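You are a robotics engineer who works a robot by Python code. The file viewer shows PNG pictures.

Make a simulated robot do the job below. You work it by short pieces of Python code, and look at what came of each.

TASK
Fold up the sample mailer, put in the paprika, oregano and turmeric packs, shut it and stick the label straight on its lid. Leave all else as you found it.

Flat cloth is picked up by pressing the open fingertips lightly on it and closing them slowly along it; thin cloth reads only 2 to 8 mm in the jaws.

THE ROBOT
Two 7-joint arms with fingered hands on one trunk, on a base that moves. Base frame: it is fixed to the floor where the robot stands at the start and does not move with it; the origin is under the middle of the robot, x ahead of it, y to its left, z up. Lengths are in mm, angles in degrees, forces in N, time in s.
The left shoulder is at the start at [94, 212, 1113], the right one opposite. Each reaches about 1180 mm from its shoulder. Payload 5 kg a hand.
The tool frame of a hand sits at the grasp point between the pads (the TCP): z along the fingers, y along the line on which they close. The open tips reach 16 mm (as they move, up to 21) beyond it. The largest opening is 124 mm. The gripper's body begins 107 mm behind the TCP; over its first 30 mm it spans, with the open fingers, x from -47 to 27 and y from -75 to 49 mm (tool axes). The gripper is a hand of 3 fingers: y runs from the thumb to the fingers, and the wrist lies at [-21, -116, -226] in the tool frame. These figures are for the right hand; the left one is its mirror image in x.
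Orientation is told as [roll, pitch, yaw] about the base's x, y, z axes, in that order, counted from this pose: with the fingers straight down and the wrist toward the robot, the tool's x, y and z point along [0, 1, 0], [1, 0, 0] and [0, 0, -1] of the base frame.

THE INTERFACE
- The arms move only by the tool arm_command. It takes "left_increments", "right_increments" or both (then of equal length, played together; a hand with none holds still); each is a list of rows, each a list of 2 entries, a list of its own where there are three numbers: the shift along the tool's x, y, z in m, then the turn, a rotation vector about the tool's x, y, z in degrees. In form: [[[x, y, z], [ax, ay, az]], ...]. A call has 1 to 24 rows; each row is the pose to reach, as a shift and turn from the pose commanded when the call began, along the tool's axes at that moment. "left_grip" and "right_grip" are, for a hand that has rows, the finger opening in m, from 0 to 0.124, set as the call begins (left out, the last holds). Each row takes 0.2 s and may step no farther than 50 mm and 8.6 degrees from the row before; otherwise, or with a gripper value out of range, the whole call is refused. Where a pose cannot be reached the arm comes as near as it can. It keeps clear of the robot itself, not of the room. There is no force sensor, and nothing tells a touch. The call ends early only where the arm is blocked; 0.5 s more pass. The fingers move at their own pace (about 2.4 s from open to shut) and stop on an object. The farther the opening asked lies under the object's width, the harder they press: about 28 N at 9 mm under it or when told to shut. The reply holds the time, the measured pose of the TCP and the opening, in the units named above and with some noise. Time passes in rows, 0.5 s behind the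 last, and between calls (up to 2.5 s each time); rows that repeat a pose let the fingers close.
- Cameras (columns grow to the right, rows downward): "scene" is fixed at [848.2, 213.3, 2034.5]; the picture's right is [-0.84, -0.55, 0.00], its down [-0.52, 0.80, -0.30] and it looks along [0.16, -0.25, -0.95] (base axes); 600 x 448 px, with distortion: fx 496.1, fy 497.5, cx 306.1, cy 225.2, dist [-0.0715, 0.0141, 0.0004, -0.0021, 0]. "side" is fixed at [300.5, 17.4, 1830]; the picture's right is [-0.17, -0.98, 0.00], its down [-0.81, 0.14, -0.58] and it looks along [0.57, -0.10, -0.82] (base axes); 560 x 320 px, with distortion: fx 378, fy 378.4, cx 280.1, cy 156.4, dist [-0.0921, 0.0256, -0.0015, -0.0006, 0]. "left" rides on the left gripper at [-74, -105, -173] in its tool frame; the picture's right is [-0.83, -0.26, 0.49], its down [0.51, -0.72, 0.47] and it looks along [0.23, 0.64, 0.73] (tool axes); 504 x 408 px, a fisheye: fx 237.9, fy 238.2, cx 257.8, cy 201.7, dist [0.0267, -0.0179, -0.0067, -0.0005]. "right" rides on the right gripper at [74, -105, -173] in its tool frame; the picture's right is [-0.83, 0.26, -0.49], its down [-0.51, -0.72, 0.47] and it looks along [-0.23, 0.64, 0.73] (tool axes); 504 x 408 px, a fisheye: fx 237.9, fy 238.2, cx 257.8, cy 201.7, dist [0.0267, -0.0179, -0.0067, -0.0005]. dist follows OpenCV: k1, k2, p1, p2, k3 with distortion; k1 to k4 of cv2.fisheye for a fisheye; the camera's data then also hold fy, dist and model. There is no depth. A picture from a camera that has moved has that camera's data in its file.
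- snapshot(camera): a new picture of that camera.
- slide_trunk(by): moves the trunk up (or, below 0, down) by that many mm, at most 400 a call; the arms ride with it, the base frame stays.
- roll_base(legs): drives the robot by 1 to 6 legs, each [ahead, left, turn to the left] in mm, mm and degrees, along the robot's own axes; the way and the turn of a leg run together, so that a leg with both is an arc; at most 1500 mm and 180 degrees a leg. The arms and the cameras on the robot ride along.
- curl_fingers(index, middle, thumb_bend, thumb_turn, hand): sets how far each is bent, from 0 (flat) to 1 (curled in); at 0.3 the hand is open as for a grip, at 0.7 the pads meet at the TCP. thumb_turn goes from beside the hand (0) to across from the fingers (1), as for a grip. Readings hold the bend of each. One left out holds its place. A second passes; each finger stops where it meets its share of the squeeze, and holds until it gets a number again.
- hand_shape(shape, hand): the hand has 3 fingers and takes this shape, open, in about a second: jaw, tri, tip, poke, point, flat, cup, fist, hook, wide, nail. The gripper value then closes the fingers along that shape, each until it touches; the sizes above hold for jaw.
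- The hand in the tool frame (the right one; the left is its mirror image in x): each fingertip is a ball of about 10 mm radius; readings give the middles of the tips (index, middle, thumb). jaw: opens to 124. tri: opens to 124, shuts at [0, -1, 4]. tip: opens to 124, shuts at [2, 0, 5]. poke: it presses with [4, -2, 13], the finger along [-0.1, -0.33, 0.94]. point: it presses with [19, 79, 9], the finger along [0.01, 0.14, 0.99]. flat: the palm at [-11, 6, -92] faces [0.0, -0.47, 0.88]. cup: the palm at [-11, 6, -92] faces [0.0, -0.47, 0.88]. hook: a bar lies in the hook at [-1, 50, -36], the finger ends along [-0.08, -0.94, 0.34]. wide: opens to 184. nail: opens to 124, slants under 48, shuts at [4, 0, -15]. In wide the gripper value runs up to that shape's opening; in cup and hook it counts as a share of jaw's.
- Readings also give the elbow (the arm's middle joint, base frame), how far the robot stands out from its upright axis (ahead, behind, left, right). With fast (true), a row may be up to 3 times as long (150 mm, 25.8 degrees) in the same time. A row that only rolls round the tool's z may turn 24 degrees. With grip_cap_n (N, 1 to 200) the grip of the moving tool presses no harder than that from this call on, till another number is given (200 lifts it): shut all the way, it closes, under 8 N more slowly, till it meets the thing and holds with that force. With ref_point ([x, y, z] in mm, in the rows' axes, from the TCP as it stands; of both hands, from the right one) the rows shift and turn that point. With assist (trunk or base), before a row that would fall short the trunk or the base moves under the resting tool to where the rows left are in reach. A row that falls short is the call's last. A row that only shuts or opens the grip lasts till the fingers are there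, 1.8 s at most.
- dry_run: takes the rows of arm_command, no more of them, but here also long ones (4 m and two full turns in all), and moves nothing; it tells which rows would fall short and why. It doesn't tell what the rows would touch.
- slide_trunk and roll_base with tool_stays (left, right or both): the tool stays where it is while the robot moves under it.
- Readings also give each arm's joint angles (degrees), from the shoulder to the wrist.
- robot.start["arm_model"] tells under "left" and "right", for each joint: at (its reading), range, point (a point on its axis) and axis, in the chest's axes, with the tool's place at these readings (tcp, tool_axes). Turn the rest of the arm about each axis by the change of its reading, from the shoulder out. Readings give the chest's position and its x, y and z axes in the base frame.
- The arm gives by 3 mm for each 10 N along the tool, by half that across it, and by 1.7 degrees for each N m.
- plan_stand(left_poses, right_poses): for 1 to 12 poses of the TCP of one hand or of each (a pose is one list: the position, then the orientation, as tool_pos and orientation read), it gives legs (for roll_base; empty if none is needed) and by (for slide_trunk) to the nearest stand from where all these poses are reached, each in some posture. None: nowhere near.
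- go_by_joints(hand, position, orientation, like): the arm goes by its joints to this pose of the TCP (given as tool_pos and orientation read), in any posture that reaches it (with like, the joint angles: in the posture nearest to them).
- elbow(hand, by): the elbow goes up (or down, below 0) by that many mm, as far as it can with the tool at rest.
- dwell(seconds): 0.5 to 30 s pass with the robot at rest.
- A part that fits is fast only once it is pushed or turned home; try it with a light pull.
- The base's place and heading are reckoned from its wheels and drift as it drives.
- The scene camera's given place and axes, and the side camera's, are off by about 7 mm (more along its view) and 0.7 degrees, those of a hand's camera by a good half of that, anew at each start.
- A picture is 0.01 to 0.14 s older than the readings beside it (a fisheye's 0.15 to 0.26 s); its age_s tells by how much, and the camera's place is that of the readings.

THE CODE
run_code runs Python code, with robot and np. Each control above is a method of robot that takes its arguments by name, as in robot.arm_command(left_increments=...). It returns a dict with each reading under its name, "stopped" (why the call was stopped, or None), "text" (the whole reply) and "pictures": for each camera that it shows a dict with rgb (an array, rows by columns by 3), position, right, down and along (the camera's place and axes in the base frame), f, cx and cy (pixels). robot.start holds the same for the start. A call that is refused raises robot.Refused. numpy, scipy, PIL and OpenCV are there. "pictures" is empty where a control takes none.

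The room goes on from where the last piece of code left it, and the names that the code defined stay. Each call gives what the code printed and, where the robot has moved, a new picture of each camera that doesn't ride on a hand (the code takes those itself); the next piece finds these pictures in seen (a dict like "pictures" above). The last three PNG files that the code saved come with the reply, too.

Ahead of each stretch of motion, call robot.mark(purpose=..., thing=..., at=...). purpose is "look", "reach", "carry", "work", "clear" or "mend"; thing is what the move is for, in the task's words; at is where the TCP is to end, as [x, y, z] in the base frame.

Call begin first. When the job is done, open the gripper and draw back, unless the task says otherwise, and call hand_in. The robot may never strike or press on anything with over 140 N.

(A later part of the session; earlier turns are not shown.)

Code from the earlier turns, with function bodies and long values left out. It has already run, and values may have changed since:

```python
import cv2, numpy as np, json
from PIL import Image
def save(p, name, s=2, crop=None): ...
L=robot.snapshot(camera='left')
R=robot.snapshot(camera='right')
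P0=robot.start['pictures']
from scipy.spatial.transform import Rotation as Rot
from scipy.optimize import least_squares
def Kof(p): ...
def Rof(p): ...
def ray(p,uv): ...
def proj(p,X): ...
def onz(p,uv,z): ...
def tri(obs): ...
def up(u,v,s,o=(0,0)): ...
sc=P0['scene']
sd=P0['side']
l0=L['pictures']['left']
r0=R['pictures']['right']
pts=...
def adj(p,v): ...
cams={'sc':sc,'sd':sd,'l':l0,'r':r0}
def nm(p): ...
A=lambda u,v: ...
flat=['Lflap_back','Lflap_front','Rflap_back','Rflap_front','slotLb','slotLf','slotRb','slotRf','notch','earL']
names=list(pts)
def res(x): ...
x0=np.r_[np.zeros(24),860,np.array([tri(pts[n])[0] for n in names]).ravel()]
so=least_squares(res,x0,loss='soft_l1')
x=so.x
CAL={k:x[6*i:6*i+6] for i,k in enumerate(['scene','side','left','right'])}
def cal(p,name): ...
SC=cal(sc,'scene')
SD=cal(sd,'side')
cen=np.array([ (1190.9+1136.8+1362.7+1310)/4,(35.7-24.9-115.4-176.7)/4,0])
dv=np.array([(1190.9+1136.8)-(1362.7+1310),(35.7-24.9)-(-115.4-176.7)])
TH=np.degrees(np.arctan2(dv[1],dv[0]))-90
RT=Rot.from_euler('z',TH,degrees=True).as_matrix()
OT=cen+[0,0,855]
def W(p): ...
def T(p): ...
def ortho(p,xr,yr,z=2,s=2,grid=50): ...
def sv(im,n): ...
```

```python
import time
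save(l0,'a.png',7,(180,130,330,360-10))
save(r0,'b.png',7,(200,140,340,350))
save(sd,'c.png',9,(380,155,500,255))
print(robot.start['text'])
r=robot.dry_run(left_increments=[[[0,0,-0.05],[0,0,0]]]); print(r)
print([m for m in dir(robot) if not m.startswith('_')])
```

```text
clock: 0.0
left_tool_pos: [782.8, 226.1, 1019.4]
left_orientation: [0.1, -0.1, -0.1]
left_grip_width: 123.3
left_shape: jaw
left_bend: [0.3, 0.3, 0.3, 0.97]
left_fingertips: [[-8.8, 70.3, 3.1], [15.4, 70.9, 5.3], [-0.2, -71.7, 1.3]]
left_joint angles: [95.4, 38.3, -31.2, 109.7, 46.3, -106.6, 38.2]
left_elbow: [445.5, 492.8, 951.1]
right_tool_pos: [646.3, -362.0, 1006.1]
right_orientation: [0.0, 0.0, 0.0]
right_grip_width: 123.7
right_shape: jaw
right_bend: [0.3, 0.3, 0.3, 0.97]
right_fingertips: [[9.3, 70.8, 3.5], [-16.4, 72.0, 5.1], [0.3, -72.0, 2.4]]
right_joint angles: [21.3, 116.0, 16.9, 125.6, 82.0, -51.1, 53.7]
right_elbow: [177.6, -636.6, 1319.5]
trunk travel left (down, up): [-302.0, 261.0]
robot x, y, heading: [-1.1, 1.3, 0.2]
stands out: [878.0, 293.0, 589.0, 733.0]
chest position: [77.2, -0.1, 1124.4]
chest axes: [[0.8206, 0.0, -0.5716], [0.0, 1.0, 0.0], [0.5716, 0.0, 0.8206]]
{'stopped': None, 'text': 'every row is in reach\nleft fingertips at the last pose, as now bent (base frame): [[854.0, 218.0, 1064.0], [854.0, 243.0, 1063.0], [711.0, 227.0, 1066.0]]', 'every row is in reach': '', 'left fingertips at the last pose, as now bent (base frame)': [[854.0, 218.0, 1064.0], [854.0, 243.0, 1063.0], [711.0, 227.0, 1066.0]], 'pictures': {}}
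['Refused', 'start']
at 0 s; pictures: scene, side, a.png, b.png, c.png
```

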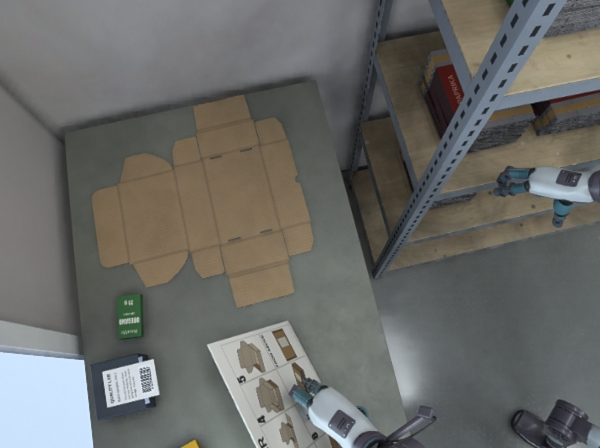

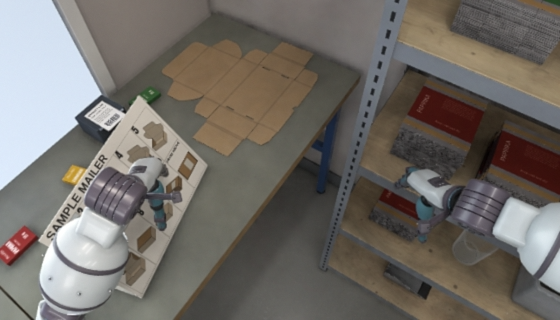

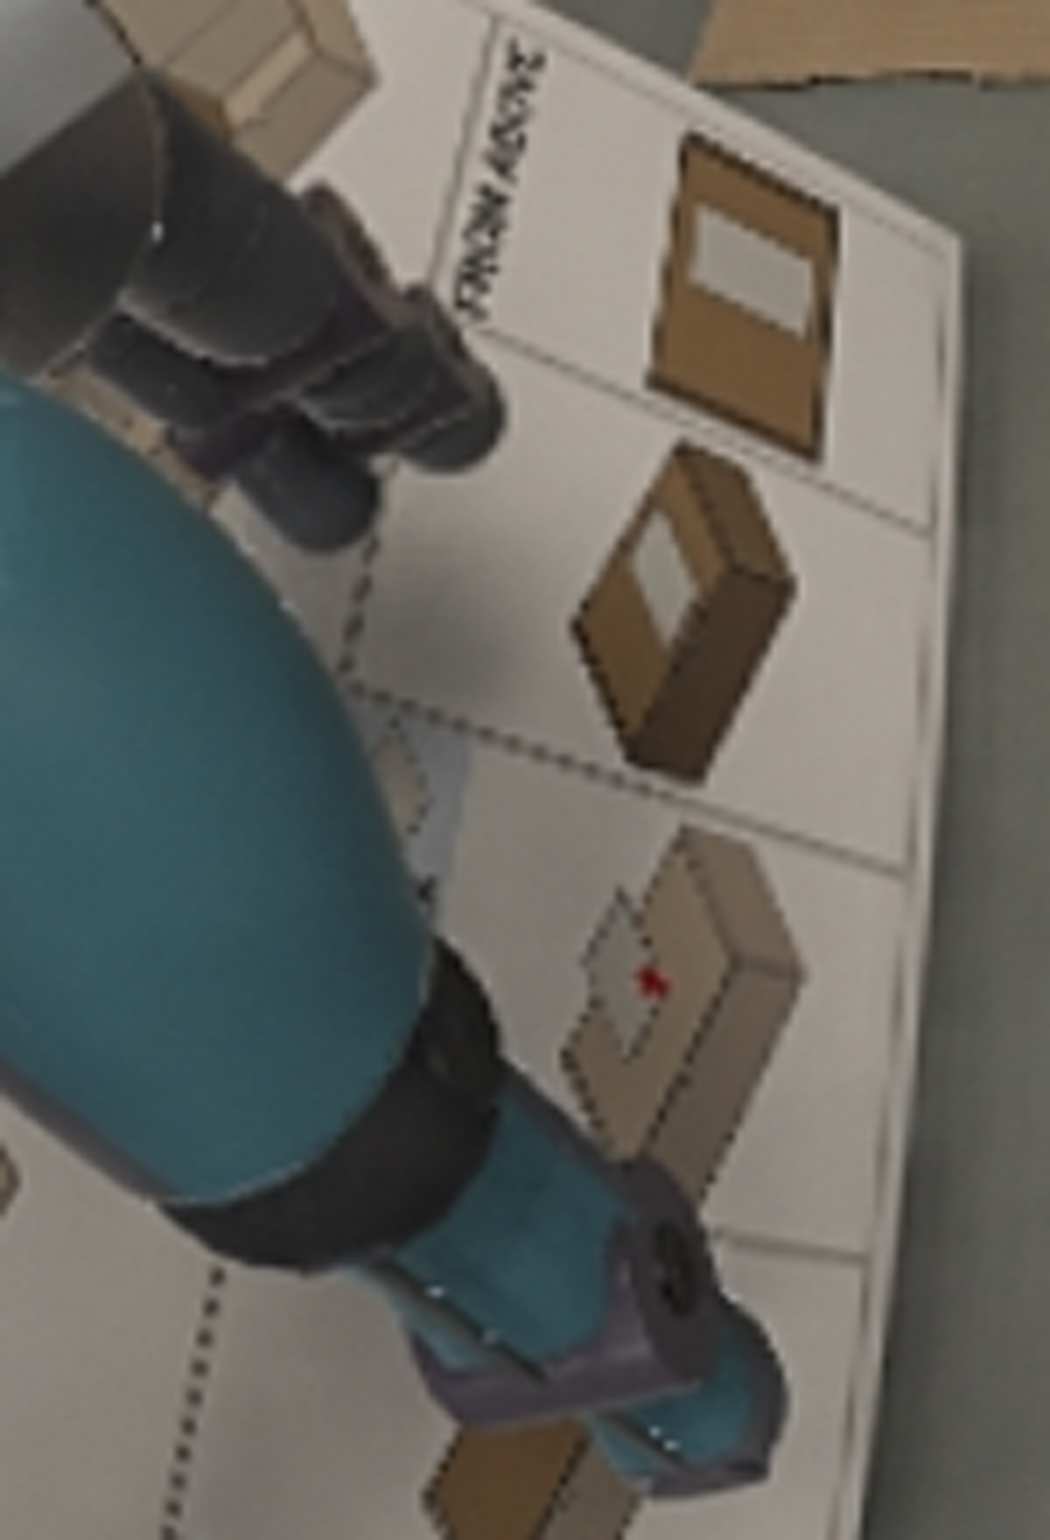

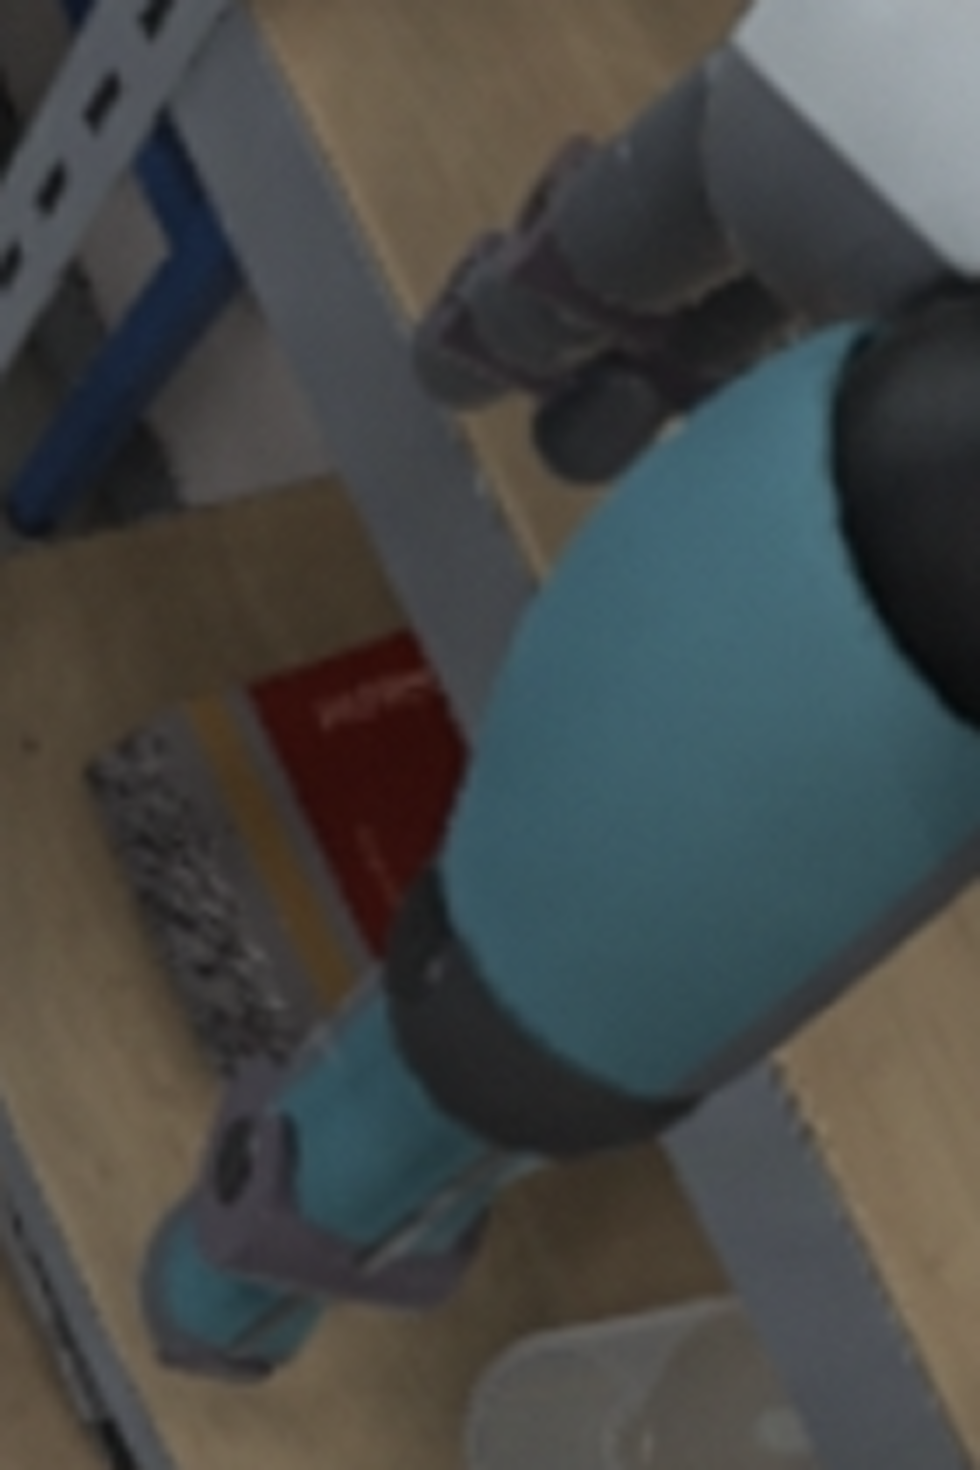

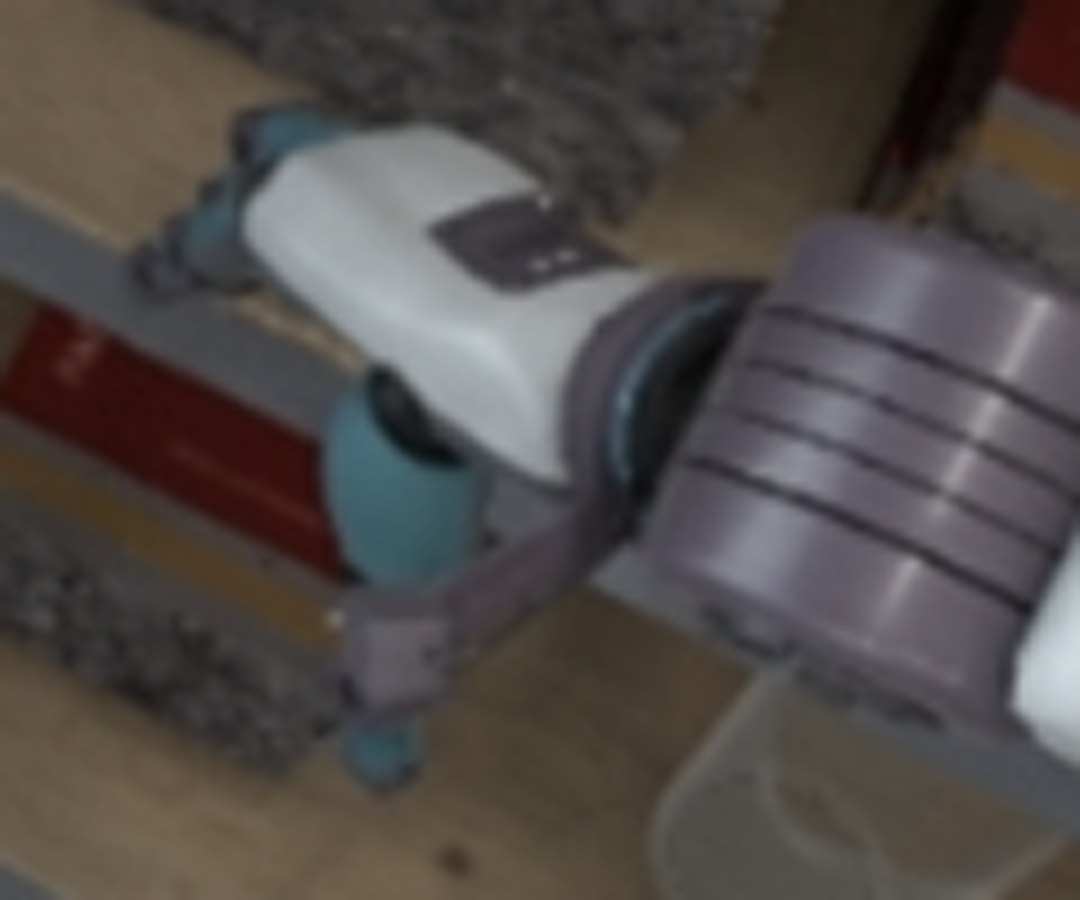

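```python
AM=robot.start['arm_model']
R0=np.array([[0,1,0],[1,0,0],[0,0,-1.]]).T  # columns = tool axes at zero orientation
def Rrpy(o): return Rot.from_euler('xyz',o,degrees=True).as_matrix()@R0
def rpy(Rm): return Rot.from_matrix(Rm@R0.T).as_euler('xyz',degrees=True)
def rodr(a,t):
    c,s=np.cos(t),np.sin(t); x,y,z=a
    Km=np.array([[0,-z,y],[z,0,-x],[-y,x,0]]); return np.eye(3)+s*Km+(1-c)*Km@Km
MM={h:dict(at=np.array(AM[h]['at']),p=np.array(AM[h]['point']),a=np.array(AM[h]['axis'])/np.linalg.norm(AM[h]['axis'],axis=1)[:,None],tcp=np.array(AM[h]['tcp']),R=Rot.from_matrix(np.array(AM[h]['tool_axes']).T).as_matrix(),rng=np.array(AM[h]['range'])) for h in AM}
def fk(h,q):
    m=MM[h]; Rm=np.eye(3); t=np.zeros(3); P=[];Ax=[]
    for i in range(7):
        P.append(Rm@m['p'][i]+t); Ax.append(Rm@m['a'][i])
        Ri=rodr(m['a'][i],np.radians(q[i]-m['at'][i])); ti=m['p'][i]-Ri@m['p'][i]
        t=Rm@ti+t; Rm=Rm@Ri
    return Rm@m['tcp']+t,Rm@m['R'],np.array(P),np.array(Ax)
def ik(h,p,Rm,q0,n=60,elb=None):
    m=MM[h]; q=np.array(q0,float); lo=m['rng'][:,0]+2; hi=m['rng'][:,1]-2
    for it in range(n):
        pc,Rc,P,Ax=fk(h,q)
        e=np.r_[p-pc,300*Rot.from_matrix(Rm@Rc.T).as_rotvec()]
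        if np.linalg.norm(e)<0.3: break
        J=np.r_[np.cross(Ax,pc-P).T,300*Ax.T]
        act=np.ones(7,bool)
        for k in range(3):
            Jm=J*act; dq=np.degrees(Jm.T@np.linalg.solve(Jm@Jm.T+400*np.eye(6),e))
            bad=((q<=lo+1e-6)&(dq<0))|((q>=hi-1e-6)&(dq>0))
            if not (bad&act).any(): break
            act&=~bad
        s=max(1,np.abs(dq).max()/20); q=np.clip(q+dq/s,lo,hi)
    return q,np.linalg.norm(e)
S=robot.start
def chest(S): return np.array(S['chest position']),np.array(S['chest axes']).T
cp,cR=chest(S)
for h in('left','right'):
    p,Rm,P,Ax=fk(h,S[h+'_joint angles']); print(cp+cR@p,S[h+'_tool_pos'],(cp+P@cR.T).round(0),S[h+'_elbow'])
    p,Rm,P,Ax=fk(h,np.zeros(7)); print(p.round(),P.round(),Ax.round(2),Rm.round(2))
# shelf geometry
for nme,o in {'post_hi':[(SC,up(1330,30,2.5))],}.items(): pass
def hitY(p,uv,Y):
    d=ray(p,uv)[0]@RT; o=T(p['position']); return o+d*(Y-o[1])/d[1]
def hitX(p,uv,X):
    d=ray(p,uv)[0]@RT; o=T(p['position']); return o+d*(X-o[0])/d[0]
for uv in [(965,810),(1070,500),(1160,100),(1215,100),(1090,495),(1190,125),(1020,690),(1680,320),(1680,800)]:
    print(uv,hitY(SD,up(*uv,3),163).round())
```

```text
[ 782.78677977  226.82166604 1019.56433471] [782.8, 226.1, 1019.4] [[  94.  128. 1113.]
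 [  94.  212. 1113.]
 [ 192.  301. 1058.]
 [ 446.  494.  949.]
 [ 538.  426. 1040.]
 [ 667.  248. 1245.]
 [ 700.  248. 1201.]] [445.5, 492.8, 951.1]
[  -23.   190. -1170.] [[  20.  128.    0.]
 [  20.  212.    0.]
 [  20.  212. -144.]
 [  56.  212. -478.]
 [  20.  212. -620.]
 [  20.  212. -920.]
 [  20.  212. -975.]] [[ 0. -1.  0.]
 [ 1.  0.  0.]
 [-0. -0.  1.]
 [-0. -1. -0.]
 [ 0. -0.  1.]
 [-0. -1. -0.]
 [-0. -0.  1.]] [[-0.   0.8 -0.6]
 [ 1.  -0.  -0. ]
 [-0.  -0.6 -0.8]]
[ 647.75524636 -362.83571343 1006.66605384] [646.3, -362.0, 1006.1] [[  94. -128. 1113.]
 [  94. -212. 1113.]
 [ 108. -341. 1174.]
 [ 178. -637. 1318.]
 [ 308. -572. 1299.]
 [ 532. -384. 1232.]
 [ 565. -384. 1188.]] [177.6, -636.6, 1319.5]
[  -23.  -190. -1170.] [[  20. -128.    0.]
 [  20. -212.    0.]
 [  20. -212. -144.]
 [  56. -212. -478.]
 [  20. -212. -620.]
 [  20. -212. -920.]
 [  20. -212. -975.]] [[ 0. -1.  0.]
 [-1.  0.  0.]
 [ 0. -0. -1.]
 [ 0. -1. -0.]
 [-0. -0. -1.]
 [ 0. -1.  0.]
 [-0.  0. -1.]] [[ 0.   0.8 -0.6]
 [ 1.   0.   0. ]
 [ 0.  -0.6 -0.8]]
(965, 810) [-426.  163. -867.]
(1070, 500) [-443.  163.   81.]
(1160, 100) [-427.  163.  527.]
(1215, 100) [-460.  163.  540.]
(1090, 495) [-459.  163.  102.]
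(1190, 125) [-449.  163.  517.]
(1020, 690) [-452.  163. -348.]
(1680, 320) [-752.  163.  511.]
(1680, 800) [-1016.   163.    69.]
at 0 s; pictures: none, as the robot has not moved
```

```python
def RTy(yaw,pitch=0,roll=0): return Rrpy([roll,pitch,yaw])   # orientation given in T frame
def shoulder_ik(h,cpT,cRT,p,Rm,psis):
    # analytic elbow circle, returns elbow positions + wrist bend
    s=cpT+cRT@np.array([20,212 if h=='left' else -212,0])
    w=p+Rm@np.array([21 if h=='left' else -21,-116,-226]); ax=Rm@np.array([0,.6,.8])
    d=np.linalg.norm(w-s); a,b=479.4,443.5
    if d>a+b-8 or d<330: return None
    u=(w-s)/d; l=(a*a-b*b+d*d)/(2*d); r=np.sqrt(a*a-l*l)
    dn=np.array([0,0,-1.]); dn-=u*(dn@u); dn/=np.linalg.norm(dn)
    out=np.cross(u,dn)*(1 if h=='left' else -1)
    E=s+u*l+r*(np.outer(np.cos(np.radians(psis)),dn)+np.outer(np.sin(np.radians(psis)),out))
    bend=np.degrees(np.arccos(((w-E)/b)@ax))
    return s,E,w,bend
BD=np.array([[-39,342,0],[108.6,378,265],[-135,752,0]],float)
be1=BD[1]-BD[0]; be2=BD[2]-BD[0]
def d_shelf(P):
    dx=np.maximum(P[...,0]-(-428),0); dy=np.maximum(P[...,1]-(165+0.03*np.maximum(-435-P[...,0],0)),0); return np.hypot(dx,dy)
def d_board(P):
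    a=np.clip((P-BD[0])@be1/(be1@be1),0,1); b=np.clip((P-BD[0])@be2/(be2@be2),0,1)
    return np.linalg.norm(P-(BD[0]+a[...,None]*be1+b[...,None]*be2),axis=-1)
def d_table(P): return np.hypot(np.maximum(-262+0.033*P[...,1]-P[...,0],0),np.maximum(P[...,2],0))
def d_wall(P): return np.minimum(P[...,1]+295+0.03*P[...,0],440+0.03*P[...,1]-P[...,0])
def armclear(s,E,w,detail=False):
    t=np.linspace(0,1,9)[:,None,None]
    E=np.atleast_2d(E)
    P=np.r_[s+(E-s)*t,E+(w-E)*t]; rad=np.array([90,85,80,80,80,80,85,90,97, 97,97,97,97,95,90,75,60,65])[:,None]
    D=np.array([f(P)-rad for f in(d_shelf,d_board,d_table,d_wall)]).min(1)
    return D if detail else D.min(0)
psis=np.arange(0,181,15)
RP=[((0,-20,15),-20),((-30,-230,15),-30),((0,-115,40),-90),((-120,-60,15),0)]
LP=[((0,240,15),-45),((150,160,15),-70),((0,115,40),-90),((-120,40,15),0)]
def evalstand(X,Y,H,cx,cz,bow,RP=RP,LP=LP,verbose=False):
    Rz=Rot.from_euler('z',H,degrees=True).as_matrix()
    cpT=np.array([X,Y,0])+Rz@np.array([cx,0,cz-855]); cRT=Rz@Rot.from_euler('y',bow,degrees=True).as_matrix()
    sc_=[]
    for h,PP in(('right',RP),('left',LP)):
        for p,yaw in PP:
            o=shoulder_ik(h,cpT,cRT,np.array(p,float),RTy(yaw),psis)
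            if o is None: sc_.append(-999); continue
            s,E,w,b=o; c=armclear(s,E,w); c=np.where(b<112,c,-500)
            if verbose: print(h,p,c.round())
            sc_.append(c[psis<=150].max())
    return sc_
for tr in [(77,1124,35),(30,1270,15),(0,1385,0)]:
    out=[]
    for X in range(-700,-399,50):
        for Y in range(400,901,50):
            for H in range(-60,21,10):
                s_=evalstand(X,Y,H,*tr); out.append((min(s_),X,Y,H,np.round(s_)))
    out.sort(key=lambda a:-a[0]); print(tr)
    for o in out[:8]: print(o)
```

```text
(77, 1124, 35)
(np.float64(-23.248406543285455), -400, 800, -60, array([-23.,   4.,  -6., -17.,  59., -14.,  37.,  73.]))
(np.float64(-27.516991583354752), -450, 800, -50, array([-22.,  -6., -19., -28.,  63., -26.,  37., 124.]))
(np.float64(-28.73130392711448), -400, 850, -50, array([-29.,  25.,  16.,  -2.,  55., -27.,  28.,  89.]))
(np.float64(-31.10853902369543), -400, 850, -40, array([-31.,  20.,  13., -22.,  54., -28.,  25., 101.]))
(np.float64(-32.885680712694125), -400, 750, -60, array([-33.,  -0., -26., -27.,  61.,  -9.,  43.,  66.]))
(np.float64(-35.39974728118503), -450, 750, -50, array([-35., -13., -32., -35.,  66., -20.,  42., 120.]))
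(np.float64(-38.17704276439896), -500, 800, -40, array([-20., -13., -27., -35.,  70., -38.,  40., 127.]))
(np.float64(-38.629949182678516), -450, 800, -40, array([-39.,   1., -18., -16.,  63., -33.,  35., 127.]))
(30, 1270, 15)
(np.float64(-12.959318664082872), -400, 750, -40, array([  1.,   9.,  10., -13.,  74., -11.,  54., 127.]))
(np.float64(-14.085716543893497), -400, 700, -30, array([-14.,  -1.,   1.,  -7.,  77., -11.,  57., 127.]))
(np.float64(-18.271975949277817), -400, 750, -30, array([  3.,  24.,  10.,  -1.,  76., -18.,  52., 127.]))
(np.float64(-18.92497696384769), -400, 800, -40, array([ 23.,  19.,  28.,  -5.,  73., -19.,  48., 127.]))
(np.float64(-20.68468180098015), -400, 600, 20, array([  5., -18.,  83., -13.,  80., -21.,  72., 127.]))
(np.float64(-20.787085521737154), -400, 700, -40, array([-21.,   0.,  -5., -20.,  75.,  -3.,  59., 127.]))
(np.float64(-22.47316570855476), -400, 750, -50, array([  1.,  -2.,  33., -22.,  74.,  -3.,  57., 127.]))
(np.float64(-22.604247948788156), -400, 550, 20, array([ 17., -23.,  91., -17.,  80., -15.,  74., 127.]))
(0, 1385, 0)
(np.float64(-3.2237318939131114), -400, 550, 0, array([ 12.,   1.,  35.,   5.,  80.,  -3.,  77., 127.]))
(np.float64(-6.417524597296193), -400, 600, -10, array([ 17.,  11.,  23.,  -6.,  80.,  -5.,  74., 127.]))
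(np.float64(-7.112674717947357), -400, 500, 10, array([ 29.,  -7.,  47.,  10.,  80.,  -1.,  81., 127.]))
(np.float64(-7.556771189606678), -400, 500, 0, array([ 21.,  -2.,  18.,  -8.,  80.,   2.,  80., 127.]))
(np.float64(-8.423480616922433), -500, 550, 20, array([ 17.,   9.,  19.,  -8.,  80.,  -7.,  91., 125.]))
(np.float64(-8.705399575939026), -500, 600, 20, array([ 12.,  21.,  30.,   2.,  80.,  -9.,  90., 110.]))
(np.float64(-9.021311118973486), -450, 550, 10, array([ 15.,   8.,  28.,  -2.,  80.,  -9.,  82., 127.]))
(np.float64(-9.059482369995678), -450, 550, 20, array([ 22.,  -5.,  52.,  10.,  80.,  -9.,  86., 127.]))
at 0 s; pictures: none, as the robot has not moved
```

```python
def full_ik(h,cpT,cRT,p,Rm,psis):
    """analytic IK over swivel angles; returns list of (psi,q or None, s,E,w)"""
    sg=1 if h=='left' else -1
    pc=cRT.T@(p-cpT); Rc=cRT.T@Rm
    o=shoulder_ik(h,cpT,cRT,p,Rm,psis)
    if o is None: return None
    s,E,w,b=o
    _,Rz0,P0_,A0=Z0[h]
    Q=[]
    d=np.linalg.norm(w-s); a,bb=479.4,443.5
    q4=180-np.degrees(np.arccos((a*a+bb*bb-d*d)/(2*a*bb)))+np.degrees(np.arctan(36/478)+np.arctan(36/442))*Q4S
    R4=rodr(A0[3],np.radians(q4)); e0=P0_[3]-P0_[1]; w0=e0+R4@(P0_[5]-P0_[3])
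    def fr(x,y):
        x=x/np.linalg.norm(x); y=y-x*(x@y); y/=np.linalg.norm(y); return np.array([x,y,np.cross(x,y)]).T
    F0=fr(w0,e0); wc=cRT.T@(w-s)
    for Ei in E:
        Rs=fr(wc,cRT.T@(Ei-s))@F0.T
        e=Rot.from_matrix(Rs).as_euler('YXZ',degrees=True)
        c1=[np.array([-e[0],sg*e[1],sg*e[2]]),np.array([-(e[0]+180),sg*(180-e[1]),sg*(e[2]+180)])]
        Rw=(Rs@R4).T@Rc@Rz0.T
        e=Rot.from_matrix(Rw).as_euler('ZYZ',degrees=True)
        c2=[np.array([sg*e[0],-e[1],sg*e[2]]),np.array([sg*(e[0]+180),e[1],sg*(e[2]+180)])]
        qs=[(np.r_[u,q4,v]+180)%360-180 for u in c1 for v in c2]
        Q.append(qs)
    return s,E,w,np.array(Q)
Z0={h:fk(h,np.zeros(7)) for h in('left','right')}
Q4S=-1
cpT=T(cp); cRT=RT.T@cR
for Q4S in(-1,1):
  for h in('left','right'):
    p,Rm,P,Ax=fk(h,S[h+'_joint angles'])
    s,E,w,Q=full_ik(h,cpT,cRT,cpT+cRT@p,cRT@Rm,np.arange(0,181,1.))
    dd=np.abs(Q-S[h+'_joint angles']).sum(-1); i=np.unravel_index(dd.argmin(),dd.shape); print(Q4S,h,i,Q[i].round(1),S[h+'_joint angles'])
```

```text
-1 left (np.int64(44), np.int64(0)) [ 102.5   32.   -33.3   91.8   42.4 -101.4   29.6] [95.4, 38.3, -31.2, 109.7, 46.3, -106.6, 38.2]
-1 right (np.int64(112), np.int64(2)) [  6.3 119.9  29.7 107.7  90.7 -49.8  40.9] [21.3, 116.0, 16.9, 125.6, 82.0, -51.1, 53.7]
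1 left (np.int64(47), np.int64(0)) [  95.5   38.3  -31.3  109.7   46.4 -106.6   38.3] [95.4, 38.3, -31.2, 109.7, 46.3, -106.6, 38.2]
1 right (np.int64(111), np.int64(2)) [ 21.2 115.9  17.1 125.7  82.  -51.3  53.8] [21.3, 116.0, 16.9, 125.6, 82.0, -51.1, 53.7]
at 0 s; pictures: none, as the robot has not moved
```

```python
Q4S=1
psis=np.arange(10,151,10)
def okq(h,Q,mg=4):
    rg=MM[h]['rng']; return ((Q>rg[:,0]+mg)&(Q<rg[:,1]-mg)).all(-1)
c=np.array([-150,110,0])
RP=[(c+(0,-30,15),-45),(c+(-130,0,15),-60),(c+(-40,-230,15),-100),(c+(0,-115,40),-90)]
LP=[((0,60,15),-60),(c+(20,50,15),-70),(c+(-60,240,15),-45),(c+(130,120,15),-90),(c+(100,0,200),-110),(c+(0,-115,40),-90)]
def standT(X,Y,H,cx,cz,bow):
    Rz=Rot.from_euler('z',H,degrees=True).as_matrix()
    return np.array([X,Y,0])+Rz@np.array([cx,0,cz-855]),Rz@Rot.from_euler('y',bow,degrees=True).as_matrix()
def evalstand(X,Y,H,cx,cz,bow,verbose=False):
    cpT,cRT=standT(X,Y,H,cx,cz,bow); sc_=[]
    for h,PP in(('left',LP),('right',RP)):
        for p,yaw in PP:
            o=full_ik(h,cpT,cRT,np.array(p,float),RTy(yaw),psis)
            if o is None: return [-999]
            s,E,w,Q=o; cl=armclear(s,E,w); cl=np.where(okq(h,Q).any(1),cl,-500)
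            if verbose: print(h,p,round(np.linalg.norm(w-s)),cl.round().astype(int))
            sc_.append(np.sort(cl)[-4])
    return sc_
for tr in [(77,1124,35),(40,1290,15),(0,1385,0)]:
    out=[]
    for X in range(-650,-399,50):
        for Y in range(550,951,50):
            for H in range(-70,-9,10):
                s_=evalstand(X,Y,H,*tr); out.append((round(min(s_)),X,Y,H,np.round(s_).astype(int)))
    out.sort(key=lambda a:-a[0]); print(tr)
    for o in out[:8]: print(o)
    evalstand(*out[0][1:4],*tr,verbose=True)
```

```text
(77, 1124, 35)
(-65, -600, 850, -70, array([-65, -60, -52, -51, -14, -15, -32, -22, -60, -16]))
(-65, -450, 900, -60, array([-48,  13,  -2, -65,  20,  24, -32,  -5, -57, -25]))
(-65, -450, 950, -70, array([-48, -29,  -2, -65,  -3, -11,  -4,   7,  -8,  15]))
(-65, -400, 900, -70, array([-53, -28, -50, -65, -42, -18, -19,   2, -41, -10]))
(-65, -400, 900, -50, array([-25,   2, -11, -48,  26, -14, -30,  -2, -65, -26]))
(-65, -400, 950, -60, array([-55,  -1, -14, -65,   4,  14,  -7,   8, -26,   3]))
(-66, -600, 900, -50, array([ 19,  -7,   7, -51,  63,  95, -44, -19, -66, -37]))
(-66, -450, 950, -60, array([-49,  10,  -3, -66,  22,  11, -11,   5, -29,   0]))
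left (0, 60, 15) 741 [ -97  -97  -91  -94  -87  -89  -86  -94  -92  -65  -20   18   48 -500
 -500]
left [-130  160   15] 600 [ -97  -97  -97  -97  -95  -92  -95  -87  -93  -60   -7   41   83 -500
 -500]
left [-210  350   15] 399 [-500 -500 -500 -500 -500 -500 -500  -86  -86  -52   10   67  121 -500
 -500]
left [-20 230  15] 613 [ -97  -97  -97  -97  -85  -86  -84  -82  -93  -78  -51  -23   -2   20
 -500]
left [-50 110 200] 748 [-500  -62  -86  -91  -86  -87  -87  -58  -14   27   68  108 -500 -500
 -500]
left [-150   -5   40] 763 [ -91  -79  -60  -60  -72  -76  -72  -60  -41  -15   21   65  109 -500
 -500]
right [-150   80   15] 752 [  9 -11 -29 -43 -55 -65 -72 -77 -79 -77 -73 -67 -58 -46 -32]
right [-280  110   15] 640 [   9    0  -10  -22  -32  -42  -51  -58  -61  -59  -54  -45  -35  -26
 -500]
right [-190 -120   15] 901 [ -32  -42  -52  -61  -68  -74  -78  -80  -80  -80  -77  -73  -67  -60
 -500]
right [-150   -5   40] 831 [ 24   3 -16 -33 -47 -57 -64 -68 -69 -67 -63 -56 -46 -32 -15]
(40, 1290, 15)
(-41, -600, 850, -60, array([ 49,  13,   9, -40, 101, 113, -30,  -2, -41, -18]))
(-42, -400, 900, -50, array([  8,  23,  47, -42, 124,  36,  -2,  13, -38,   3]))
(-43, -450, 900, -50, array([ 23,  30,  96, -38, 110,  79,  -9,  10, -43,  -3]))
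(-46, -500, 900, -50, array([ 45,  39, 100, -31, 114, 125, -14,   7, -46,  -7]))
(-49, -600, 800, -70, array([  3,   4,   3,  -4, 100,  49, -36,  -8, -49, -26]))
(-51, -500, 900, -60, array([ 24,  34,  52, -51, 114,  90, -10,   7, -26,   5]))
(-55, -650, 850, -50, array([ 91,  77,  24,  -9, 134, 174, -37,  -8, -55, -29]))
(-57, -500, 850, -70, array([-17, -11,  -1, -57,  94,  66, -18,   4, -40,  -6]))
left (0, 60, 15) 833 [  44   33   12   -3  -13  -17  -15   -8    6   29   49   66   81   94
 -500]
left [-130  160   15] 698 [ -54  -41  -38  -62  -77  -84  -81  -70  -31   13   51   85  115 -500
 -500]
left [-210  350   15] 507 [ -43  -97  -83  -64  -83  -90  -87  -79  -43    9   60  107  148 -500
 -500]
left [-20 230  15] 706 [ -50  -58  -87  -95  -95  -91  -92  -92  -63  -40  -19   -3   14 -500
 -500]
left [-50 110 200] 798 [  48   21   -1  -17  -27  -28   -7   28   67  101  123  139  154 -500
 -500]
left [-150   -5   40] 850 [  74   82   74   60   52   48   50   58   70   88  113  139  159  176
 -500]
right [-150   80   15] 768 [  16    0  -16  -30  -42  -52  -59  -67  -72  -74  -74  -71  -65  -54
 -500]
right [-280  110   15] 661 [  15   11    4   -2  -13  -24  -34  -44  -52  -57  -59  -56  -49 -500
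 -500]
right [-190 -120   15] 914 [ -25  -31  -37  -43  -48  -52  -54  -56  -56  -55  -53  -50  -45  -41
 -500]
right [-150   -5   40] 840 [  32   16   -2  -18  -32  -43  -52  -58  -62  -64  -62  -55  -44  -30
 -500]
(0, 1385, 0)
(-40, -450, 850, -60, array([ 40,  26,  34, -40, 130, 116,  -4,  11, -23,   9]))
(-42, -400, 850, -50, array([ 41,  53,  77, -42, 128,  93,  -2,  14, -39,   6]))
(-43, -450, 850, -50, array([ 58,  62,  80, -35, 131, 135,  -9,  10, -43,  -1]))
(-44, -550, 800, -60, array([ 59,  40,  39, -12, 121, 132, -26,   2, -44, -15]))
(-44, -450, 800, -70, array([  2,  14, -15, -44, 113,  63, -11,   8, -35,   1]))
(-44, -400, 850, -60, array([ 28,  19,  32, -44, 128, 101,   2,  14, -24,  14]))
(-45, -400, 800, -70, array([ -5,   8,  28, -45, 112,  52,  -5,  12, -36,   5]))
(-45, -400, 850, -70, array([  0,  13,  30, -45, 111,  88,   8,  15,   2,  25]))
left (0, 60, 15) 848 [  32   10   -9  -23  -33  -37  -29  -10    8   24   40   54   69   84
 -500]
left [-130  160   15] 731 [   2  -33  -61  -83  -95  -92  -70  -40   -6   26   55   83  108 -500
 -500]
left [-210  350   15] 571 [ -34  -28  -65  -88  -94  -92  -93  -55   -7   34   77  118  156 -500
 -500]
left [-20 230  15] 708 [ -55  -92  -95  -95  -86  -91  -91  -75  -55  -40  -23   -6   10 -500
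 -500]
left [-50 110 200] 781 [  10  -21  -45  -63  -43   -3   37   69   94  115  130  146  161  174
 -500]
left [-150   -5   40] 878 [ 103   85   71   60   54   52   54   63   78   97  116  134  149  164
 -500]
right [-150   80   15] 749 [  43   27   11   -4  -17  -29  -38  -45  -50  -56  -60  -61  -53 -500
 -500]
right [-280  110   15] 658 [  15   15   15   11    6    1   -4  -12  -21  -28  -33  -37  -37 -500
 -500]
right [-190 -120   15] 896 [  10   -1  -13  -23  -31  -38  -43  -46  -47  -46  -46  -44  -38  -29
 -500]
right [-150   -5   40] 808 [  62   43   26    9   -6  -20  -33  -43  -49  -52  -50  -42  -34 -500
 -500]
at 0 s; pictures: none, as the robot has not moved
```

```python
LOG=[]
def upd(r):
    global S
    S=r; LOG.append({k:v for k,v in r.items() if k not in('pictures','text')}); return r
def show(r=None):
    r=r or S
    print('t',r['clock'],'stopped:',r['stopped'],'base',r['robot x, y, heading'])
    for h in('left','right'):
        Rm=RT.T@Rrpy(r[h+'_orientation'])
        print(h,'T',T(r[h+'_tool_pos']).round(1),rpy(Rm).round(1),'w',r[h+'_grip_width'],r[h+'_shape'],'q',np.round(r[h+'_joint angles']).astype(int),'elb',T(r[h+'_elbow']).round())
robot.mark(purpose='reach',thing='sample mailer',at=W([0,60,15]).round().tolist())
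r=upd(robot.slide_trunk(by=190)); print(r['text']); show()
```

```text
clock: 3.0
left_tool_pos: [785.3, 226.5, 1205.5]
left_orientation: [0.0, 0.0, -0.2]
left_grip_width: 123.3
left_shape: jaw
left_bend: [0.3, 0.3, 0.3, 0.97]
left_fingertips: [[-8.8, 70.3, 3.1], [15.4, 70.9, 5.3], [-0.2, -71.7, 1.3]]
left_joint angles: [80.7, 32.1, -27.2, 103.1, 40.1, -107.1, 31.4]
left_elbow: [428.2, 453.0, 1120.9]
right_tool_pos: [647.3, -362.5, 1194.9]
right_orientation: [0.0, 0.0, 0.0]
right_grip_width: 123.6
right_shape: jaw
right_bend: [0.3, 0.3, 0.3, 0.97]
right_fingertips: [[9.3, 70.8, 3.5], [-16.4, 72.0, 5.1], [0.3, -72.0, 2.4]]
right_joint angles: [1.6, 121.2, 19.0, 120.2, 84.5, -46.3, 52.8]
right_elbow: [171.3, -616.2, 1536.3]
trunk travel left (down, up): [-492.0, 71.0]
robot x, y, heading: [-0.9, 1.3, 0.2]
stands out: [880.0, 260.0, 546.0, 712.0]
chest position: [35.7, -0.4, 1308.9]
chest axes: [[0.9339, 0.0001, -0.3575], [-0.0001, 1.0, 0.0001], [0.3575, -0.0001, 0.9339]]
t 3.0 stopped: None base [-0.9, 1.3, 0.2]
left T [-83.6 545.1 350.5] [  0.    0.  -48.9] w 123.3 jaw q [  81   32  -27  103   40 -107   31] elb [-149.  963.  266.]
right T [-617.3  260.2  339.9] [  0.    0.  -48.7] w 123.6 jaw q [  2 121  19 120  84 -46  53] elb [-1122.   451.   681.]
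at 3 s; pictures: scene, side
```

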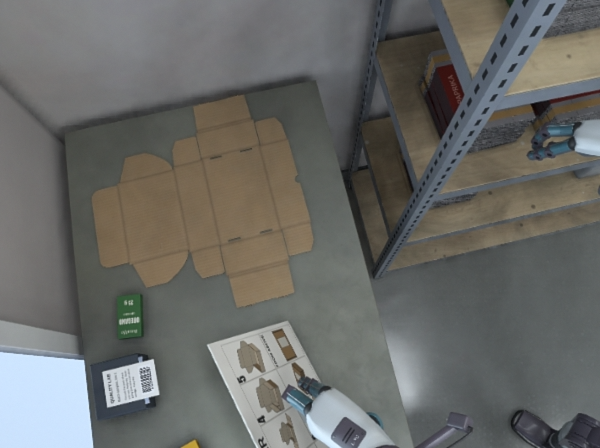

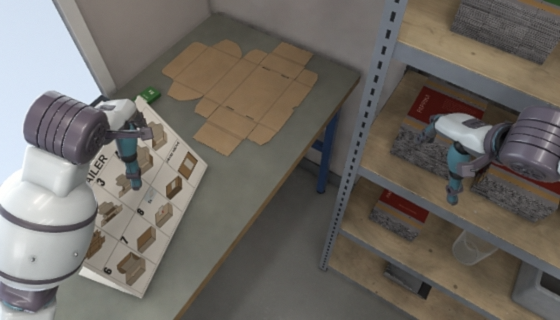

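```python
def snap(h): return robot.snapshot(camera=h)['pictures'][h]
l1=snap('left'); r1=snap('right'); sd1=seen['side']; sc1=seen['scene']
def planeview(p,o,e1,e2,w,h,s):
    a,b=np.meshgrid(np.arange(0,w,1/s),np.arange(0,h,1/s))
    X=np.array(o)+a.reshape(-1,1)*np.array(e1)+b.reshape(-1,1)*np.array(e2)
    uv=proj(p,W(X)).astype(np.float32).reshape(*a.shape,2)
    return cv2.remap(p['rgb'],uv[...,0],uv[...,1],cv2.INTER_CUBIC)
e1=-be2/np.linalg.norm(be2); e2=-be1/np.linalg.norm(be1); o=BD[2]+be1-15*e1-15*e2
sv(planeview(cal(sd1,'side'),o,e1,e2,460,340,3),'a.png')
sv(planeview(cal(l1,'left'),o,e1,e2,460,340,3),'b.png')
save(r1,'c.png',2.5)
```

```text
at 3 s; pictures: a.png, b.png, c.png
```

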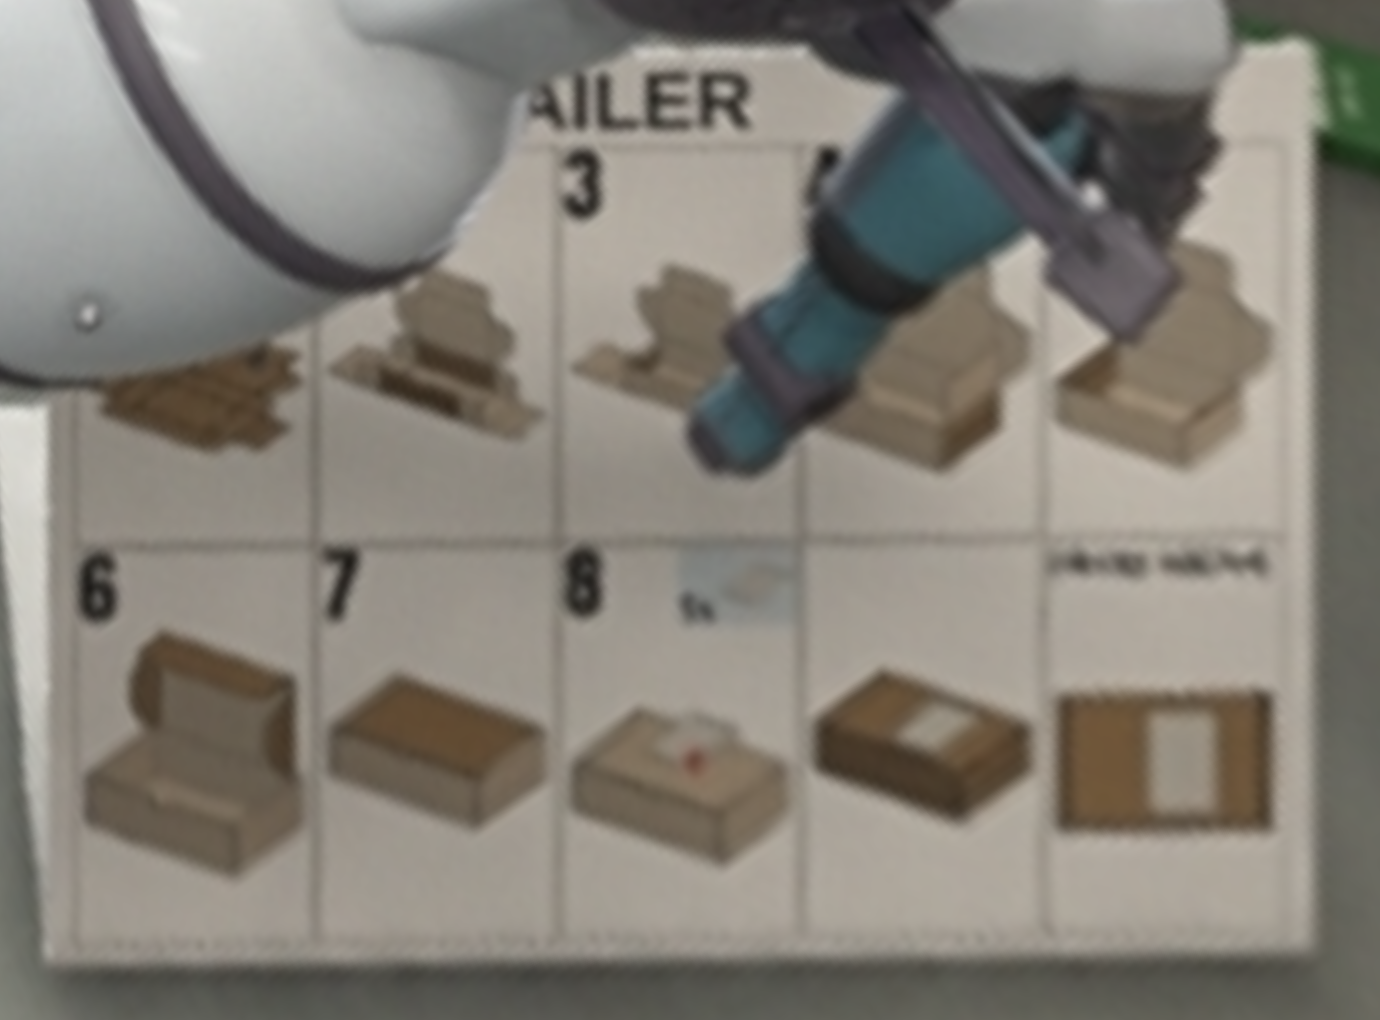

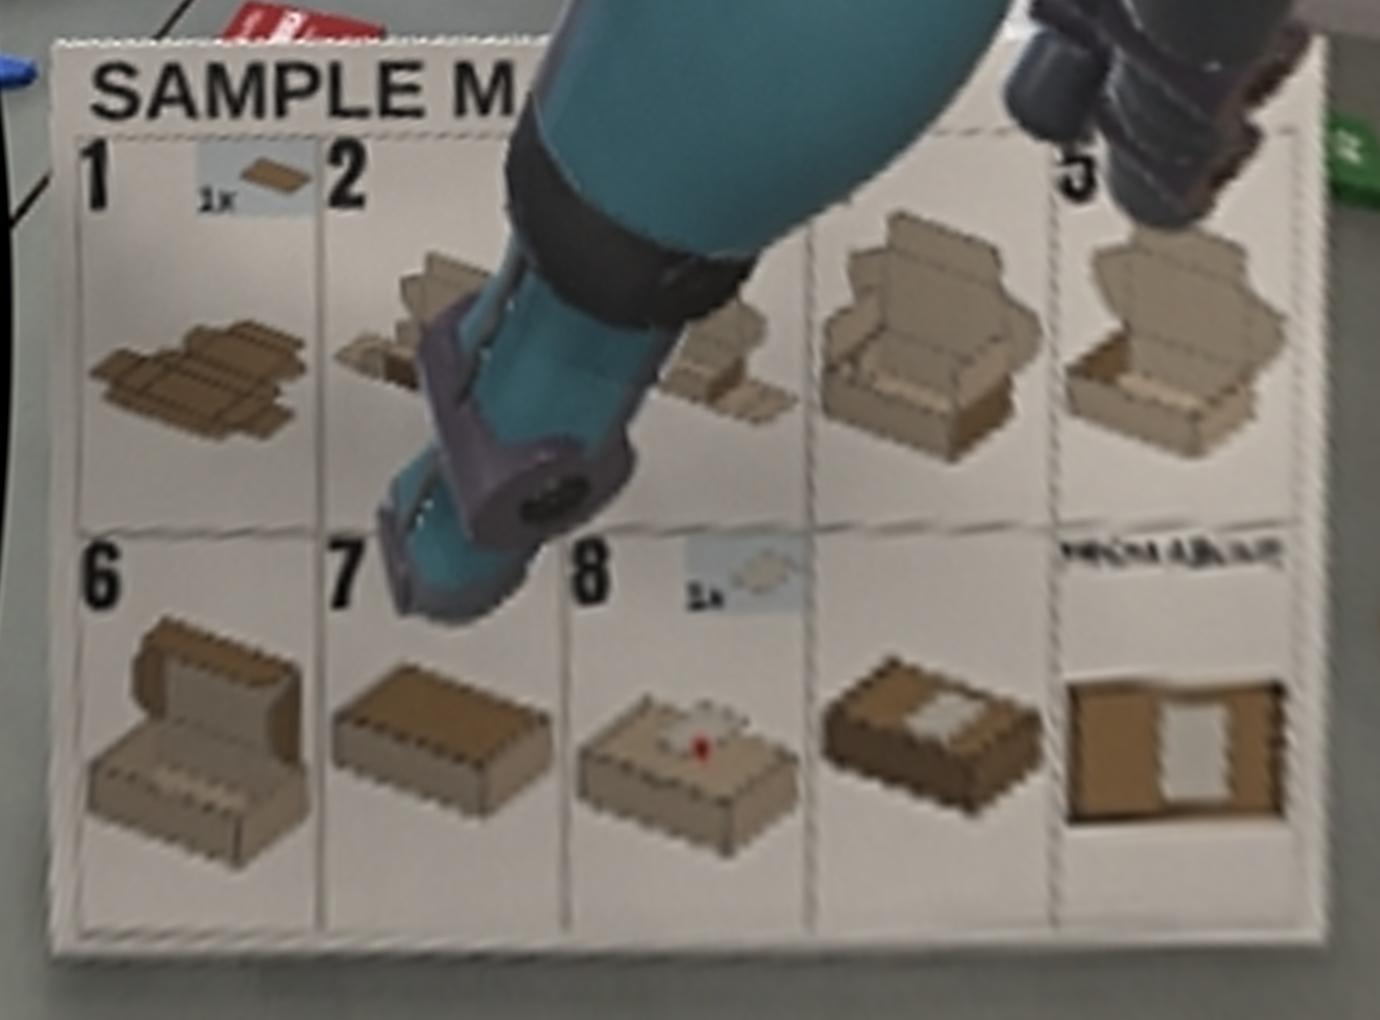

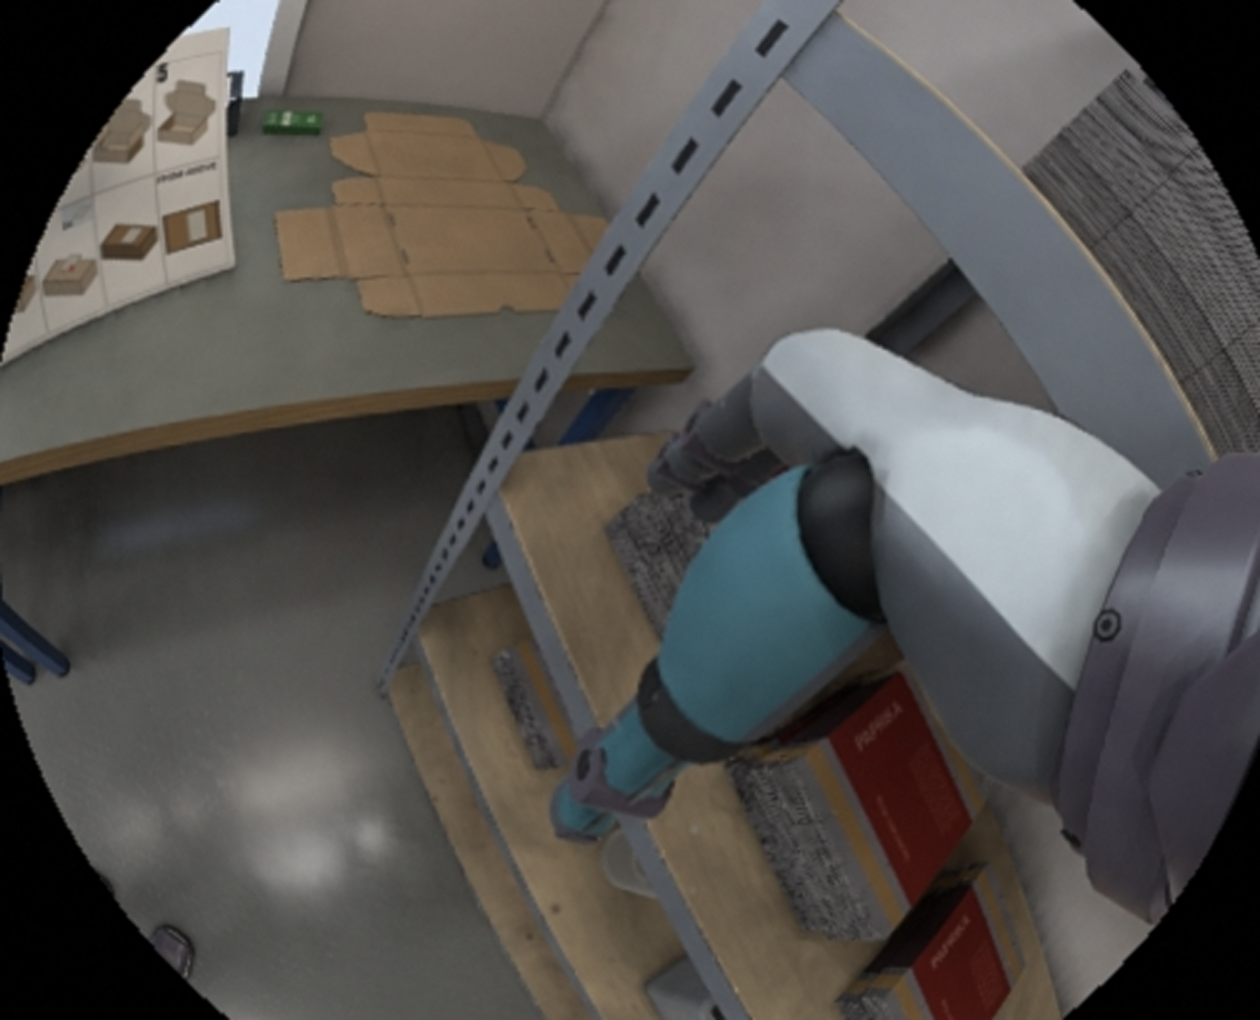

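```python
def handmodel(h,w=124,tips=None):
    """spheres (x,y,z,r) in tool frame; w = opening"""
    f=w/124
    if tips is None:
        tips=np.array([[8+f,10+61*f,5],[-16,10+62*f,5],[0,-11-61*f,3]]); 
    else:
        tips=np.array(tips,float)*([1,1,1] if h=='right' else [-1,1,1])
    Sph=[(-21,-116,-226,72),(-21,-83,-182,48),(-16,-58,-155,36),(-10,-20,-132,34),(-6,15,-112,31),(-4,35,-98,26),(74,-105,-173,26),(40,-98,-182,16)]
    for i,kx in enumerate((12,-18)):
        k=np.array([kx,42,-90.]); t=tips[i]; v=t-k; d=np.linalg.norm(v); n=np.array([0,v[2],-v[1]])/d
        bulge=np.sqrt(max(55**2-d*d/4,25))*0.75
        m=k+v*0.52+n*bulge
        for a,rr in((0.35,14),(0.7,14),(1,14)): Sph.append((*(k+(m-k)*a),rr))
        for a,rr in((0.35,12),(0.68,11),(1,10)): Sph.append((*(m+(t-m)*a),rr))
    k=np.array([2,-32,-112.]); t=tips[2]; v=t-k; d=np.linalg.norm(v); n=np.array([0,-v[2],v[1]])/d
    m=k+v*0.6+n*14
    for a,rr in((0.1,22),(0.4,22),(0.7,19),(1,15)): Sph.append((*(k+(m-k)*a),rr))
    for a,rr in((0.33,13),(0.62,13),(1,10)): Sph.append((*(m+(t-m)*a),rr))
    Sph=np.array(Sph,float)
    if h=='left': Sph[:,0]*=-1
    return Sph
def pose(h,r=None):
    r=r or S; return T(r[h+'_tool_pos']),RT.T@Rrpy(r[h+'_orientation'])
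def overlay(p,spheres,s,crop=None):
    x0,y0=(crop[0],crop[1]) if crop else (0,0)
    im=p['rgb'] if not crop else p['rgb'][crop[1]:crop[3],crop[0]:crop[2]]
    im=cv2.resize(im,None,fx=s,fy=s,interpolation=cv2.INTER_CUBIC)
    for c in spheres:
        X=W(c[:3]); uv=proj(p,X)[0]; d=np.linalg.norm(X-p['position']) if p['model']=='fisheye' else (X-p['position'])@p['along']
        if d<=c[3] or abs(uv).max()>3000: continue
        cv2.circle(im,(int((uv[0]-x0+.5)*s),int((uv[1]-y0+.5)*s)),max(1,int(c[3]/d*p['f']*s)),(255,255,0),1)
    return im
def handT(h,p,Rm,w=124,tips=None):
    m=handmodel(h,w,tips); return np.c_[p+m[:,:3]@Rm.T,m[:,3]]
HR=handT('right',*pose('right'),tips=S['right_fingertips']); HL=handT('left',*pose('left'),tips=S['left_fingertips'])
a=overlay(cal(sd1,'side'),HR,7,(410,95,560,215)); b=overlay(cal(sd1,'side'),HL,7,(10,80,160,200)); sv(np.vstack([a,b]),'a.png')
HR0=handT('right',*pose('right',robot.start),tips=S['right_fingertips']); HL0=handT('left',*pose('left',robot.start),tips=S['left_fingertips'])
a=overlay(SC,HR0,7,(450,140,600,240)); b=overlay(cal(sc1,'scene'),HL,7,(270,360,420,448)); sv(np.vstack([a,b]),'b.png')
sv(overlay(cal(r1,'right'),HR[8:],2.5),'c.png')
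print(T(onz(cal(r1,'right'),up(62,672,2.5),0)),T(onz(cal(r1,'right'),up(172,935,2.5),40)))
```

```text
[[-168.09734476  887.96025312 -855.        ]] [[-761.57747935  827.45288028 -815.        ]]
at 3 s; pictures: a.png, b.png, c.png
```

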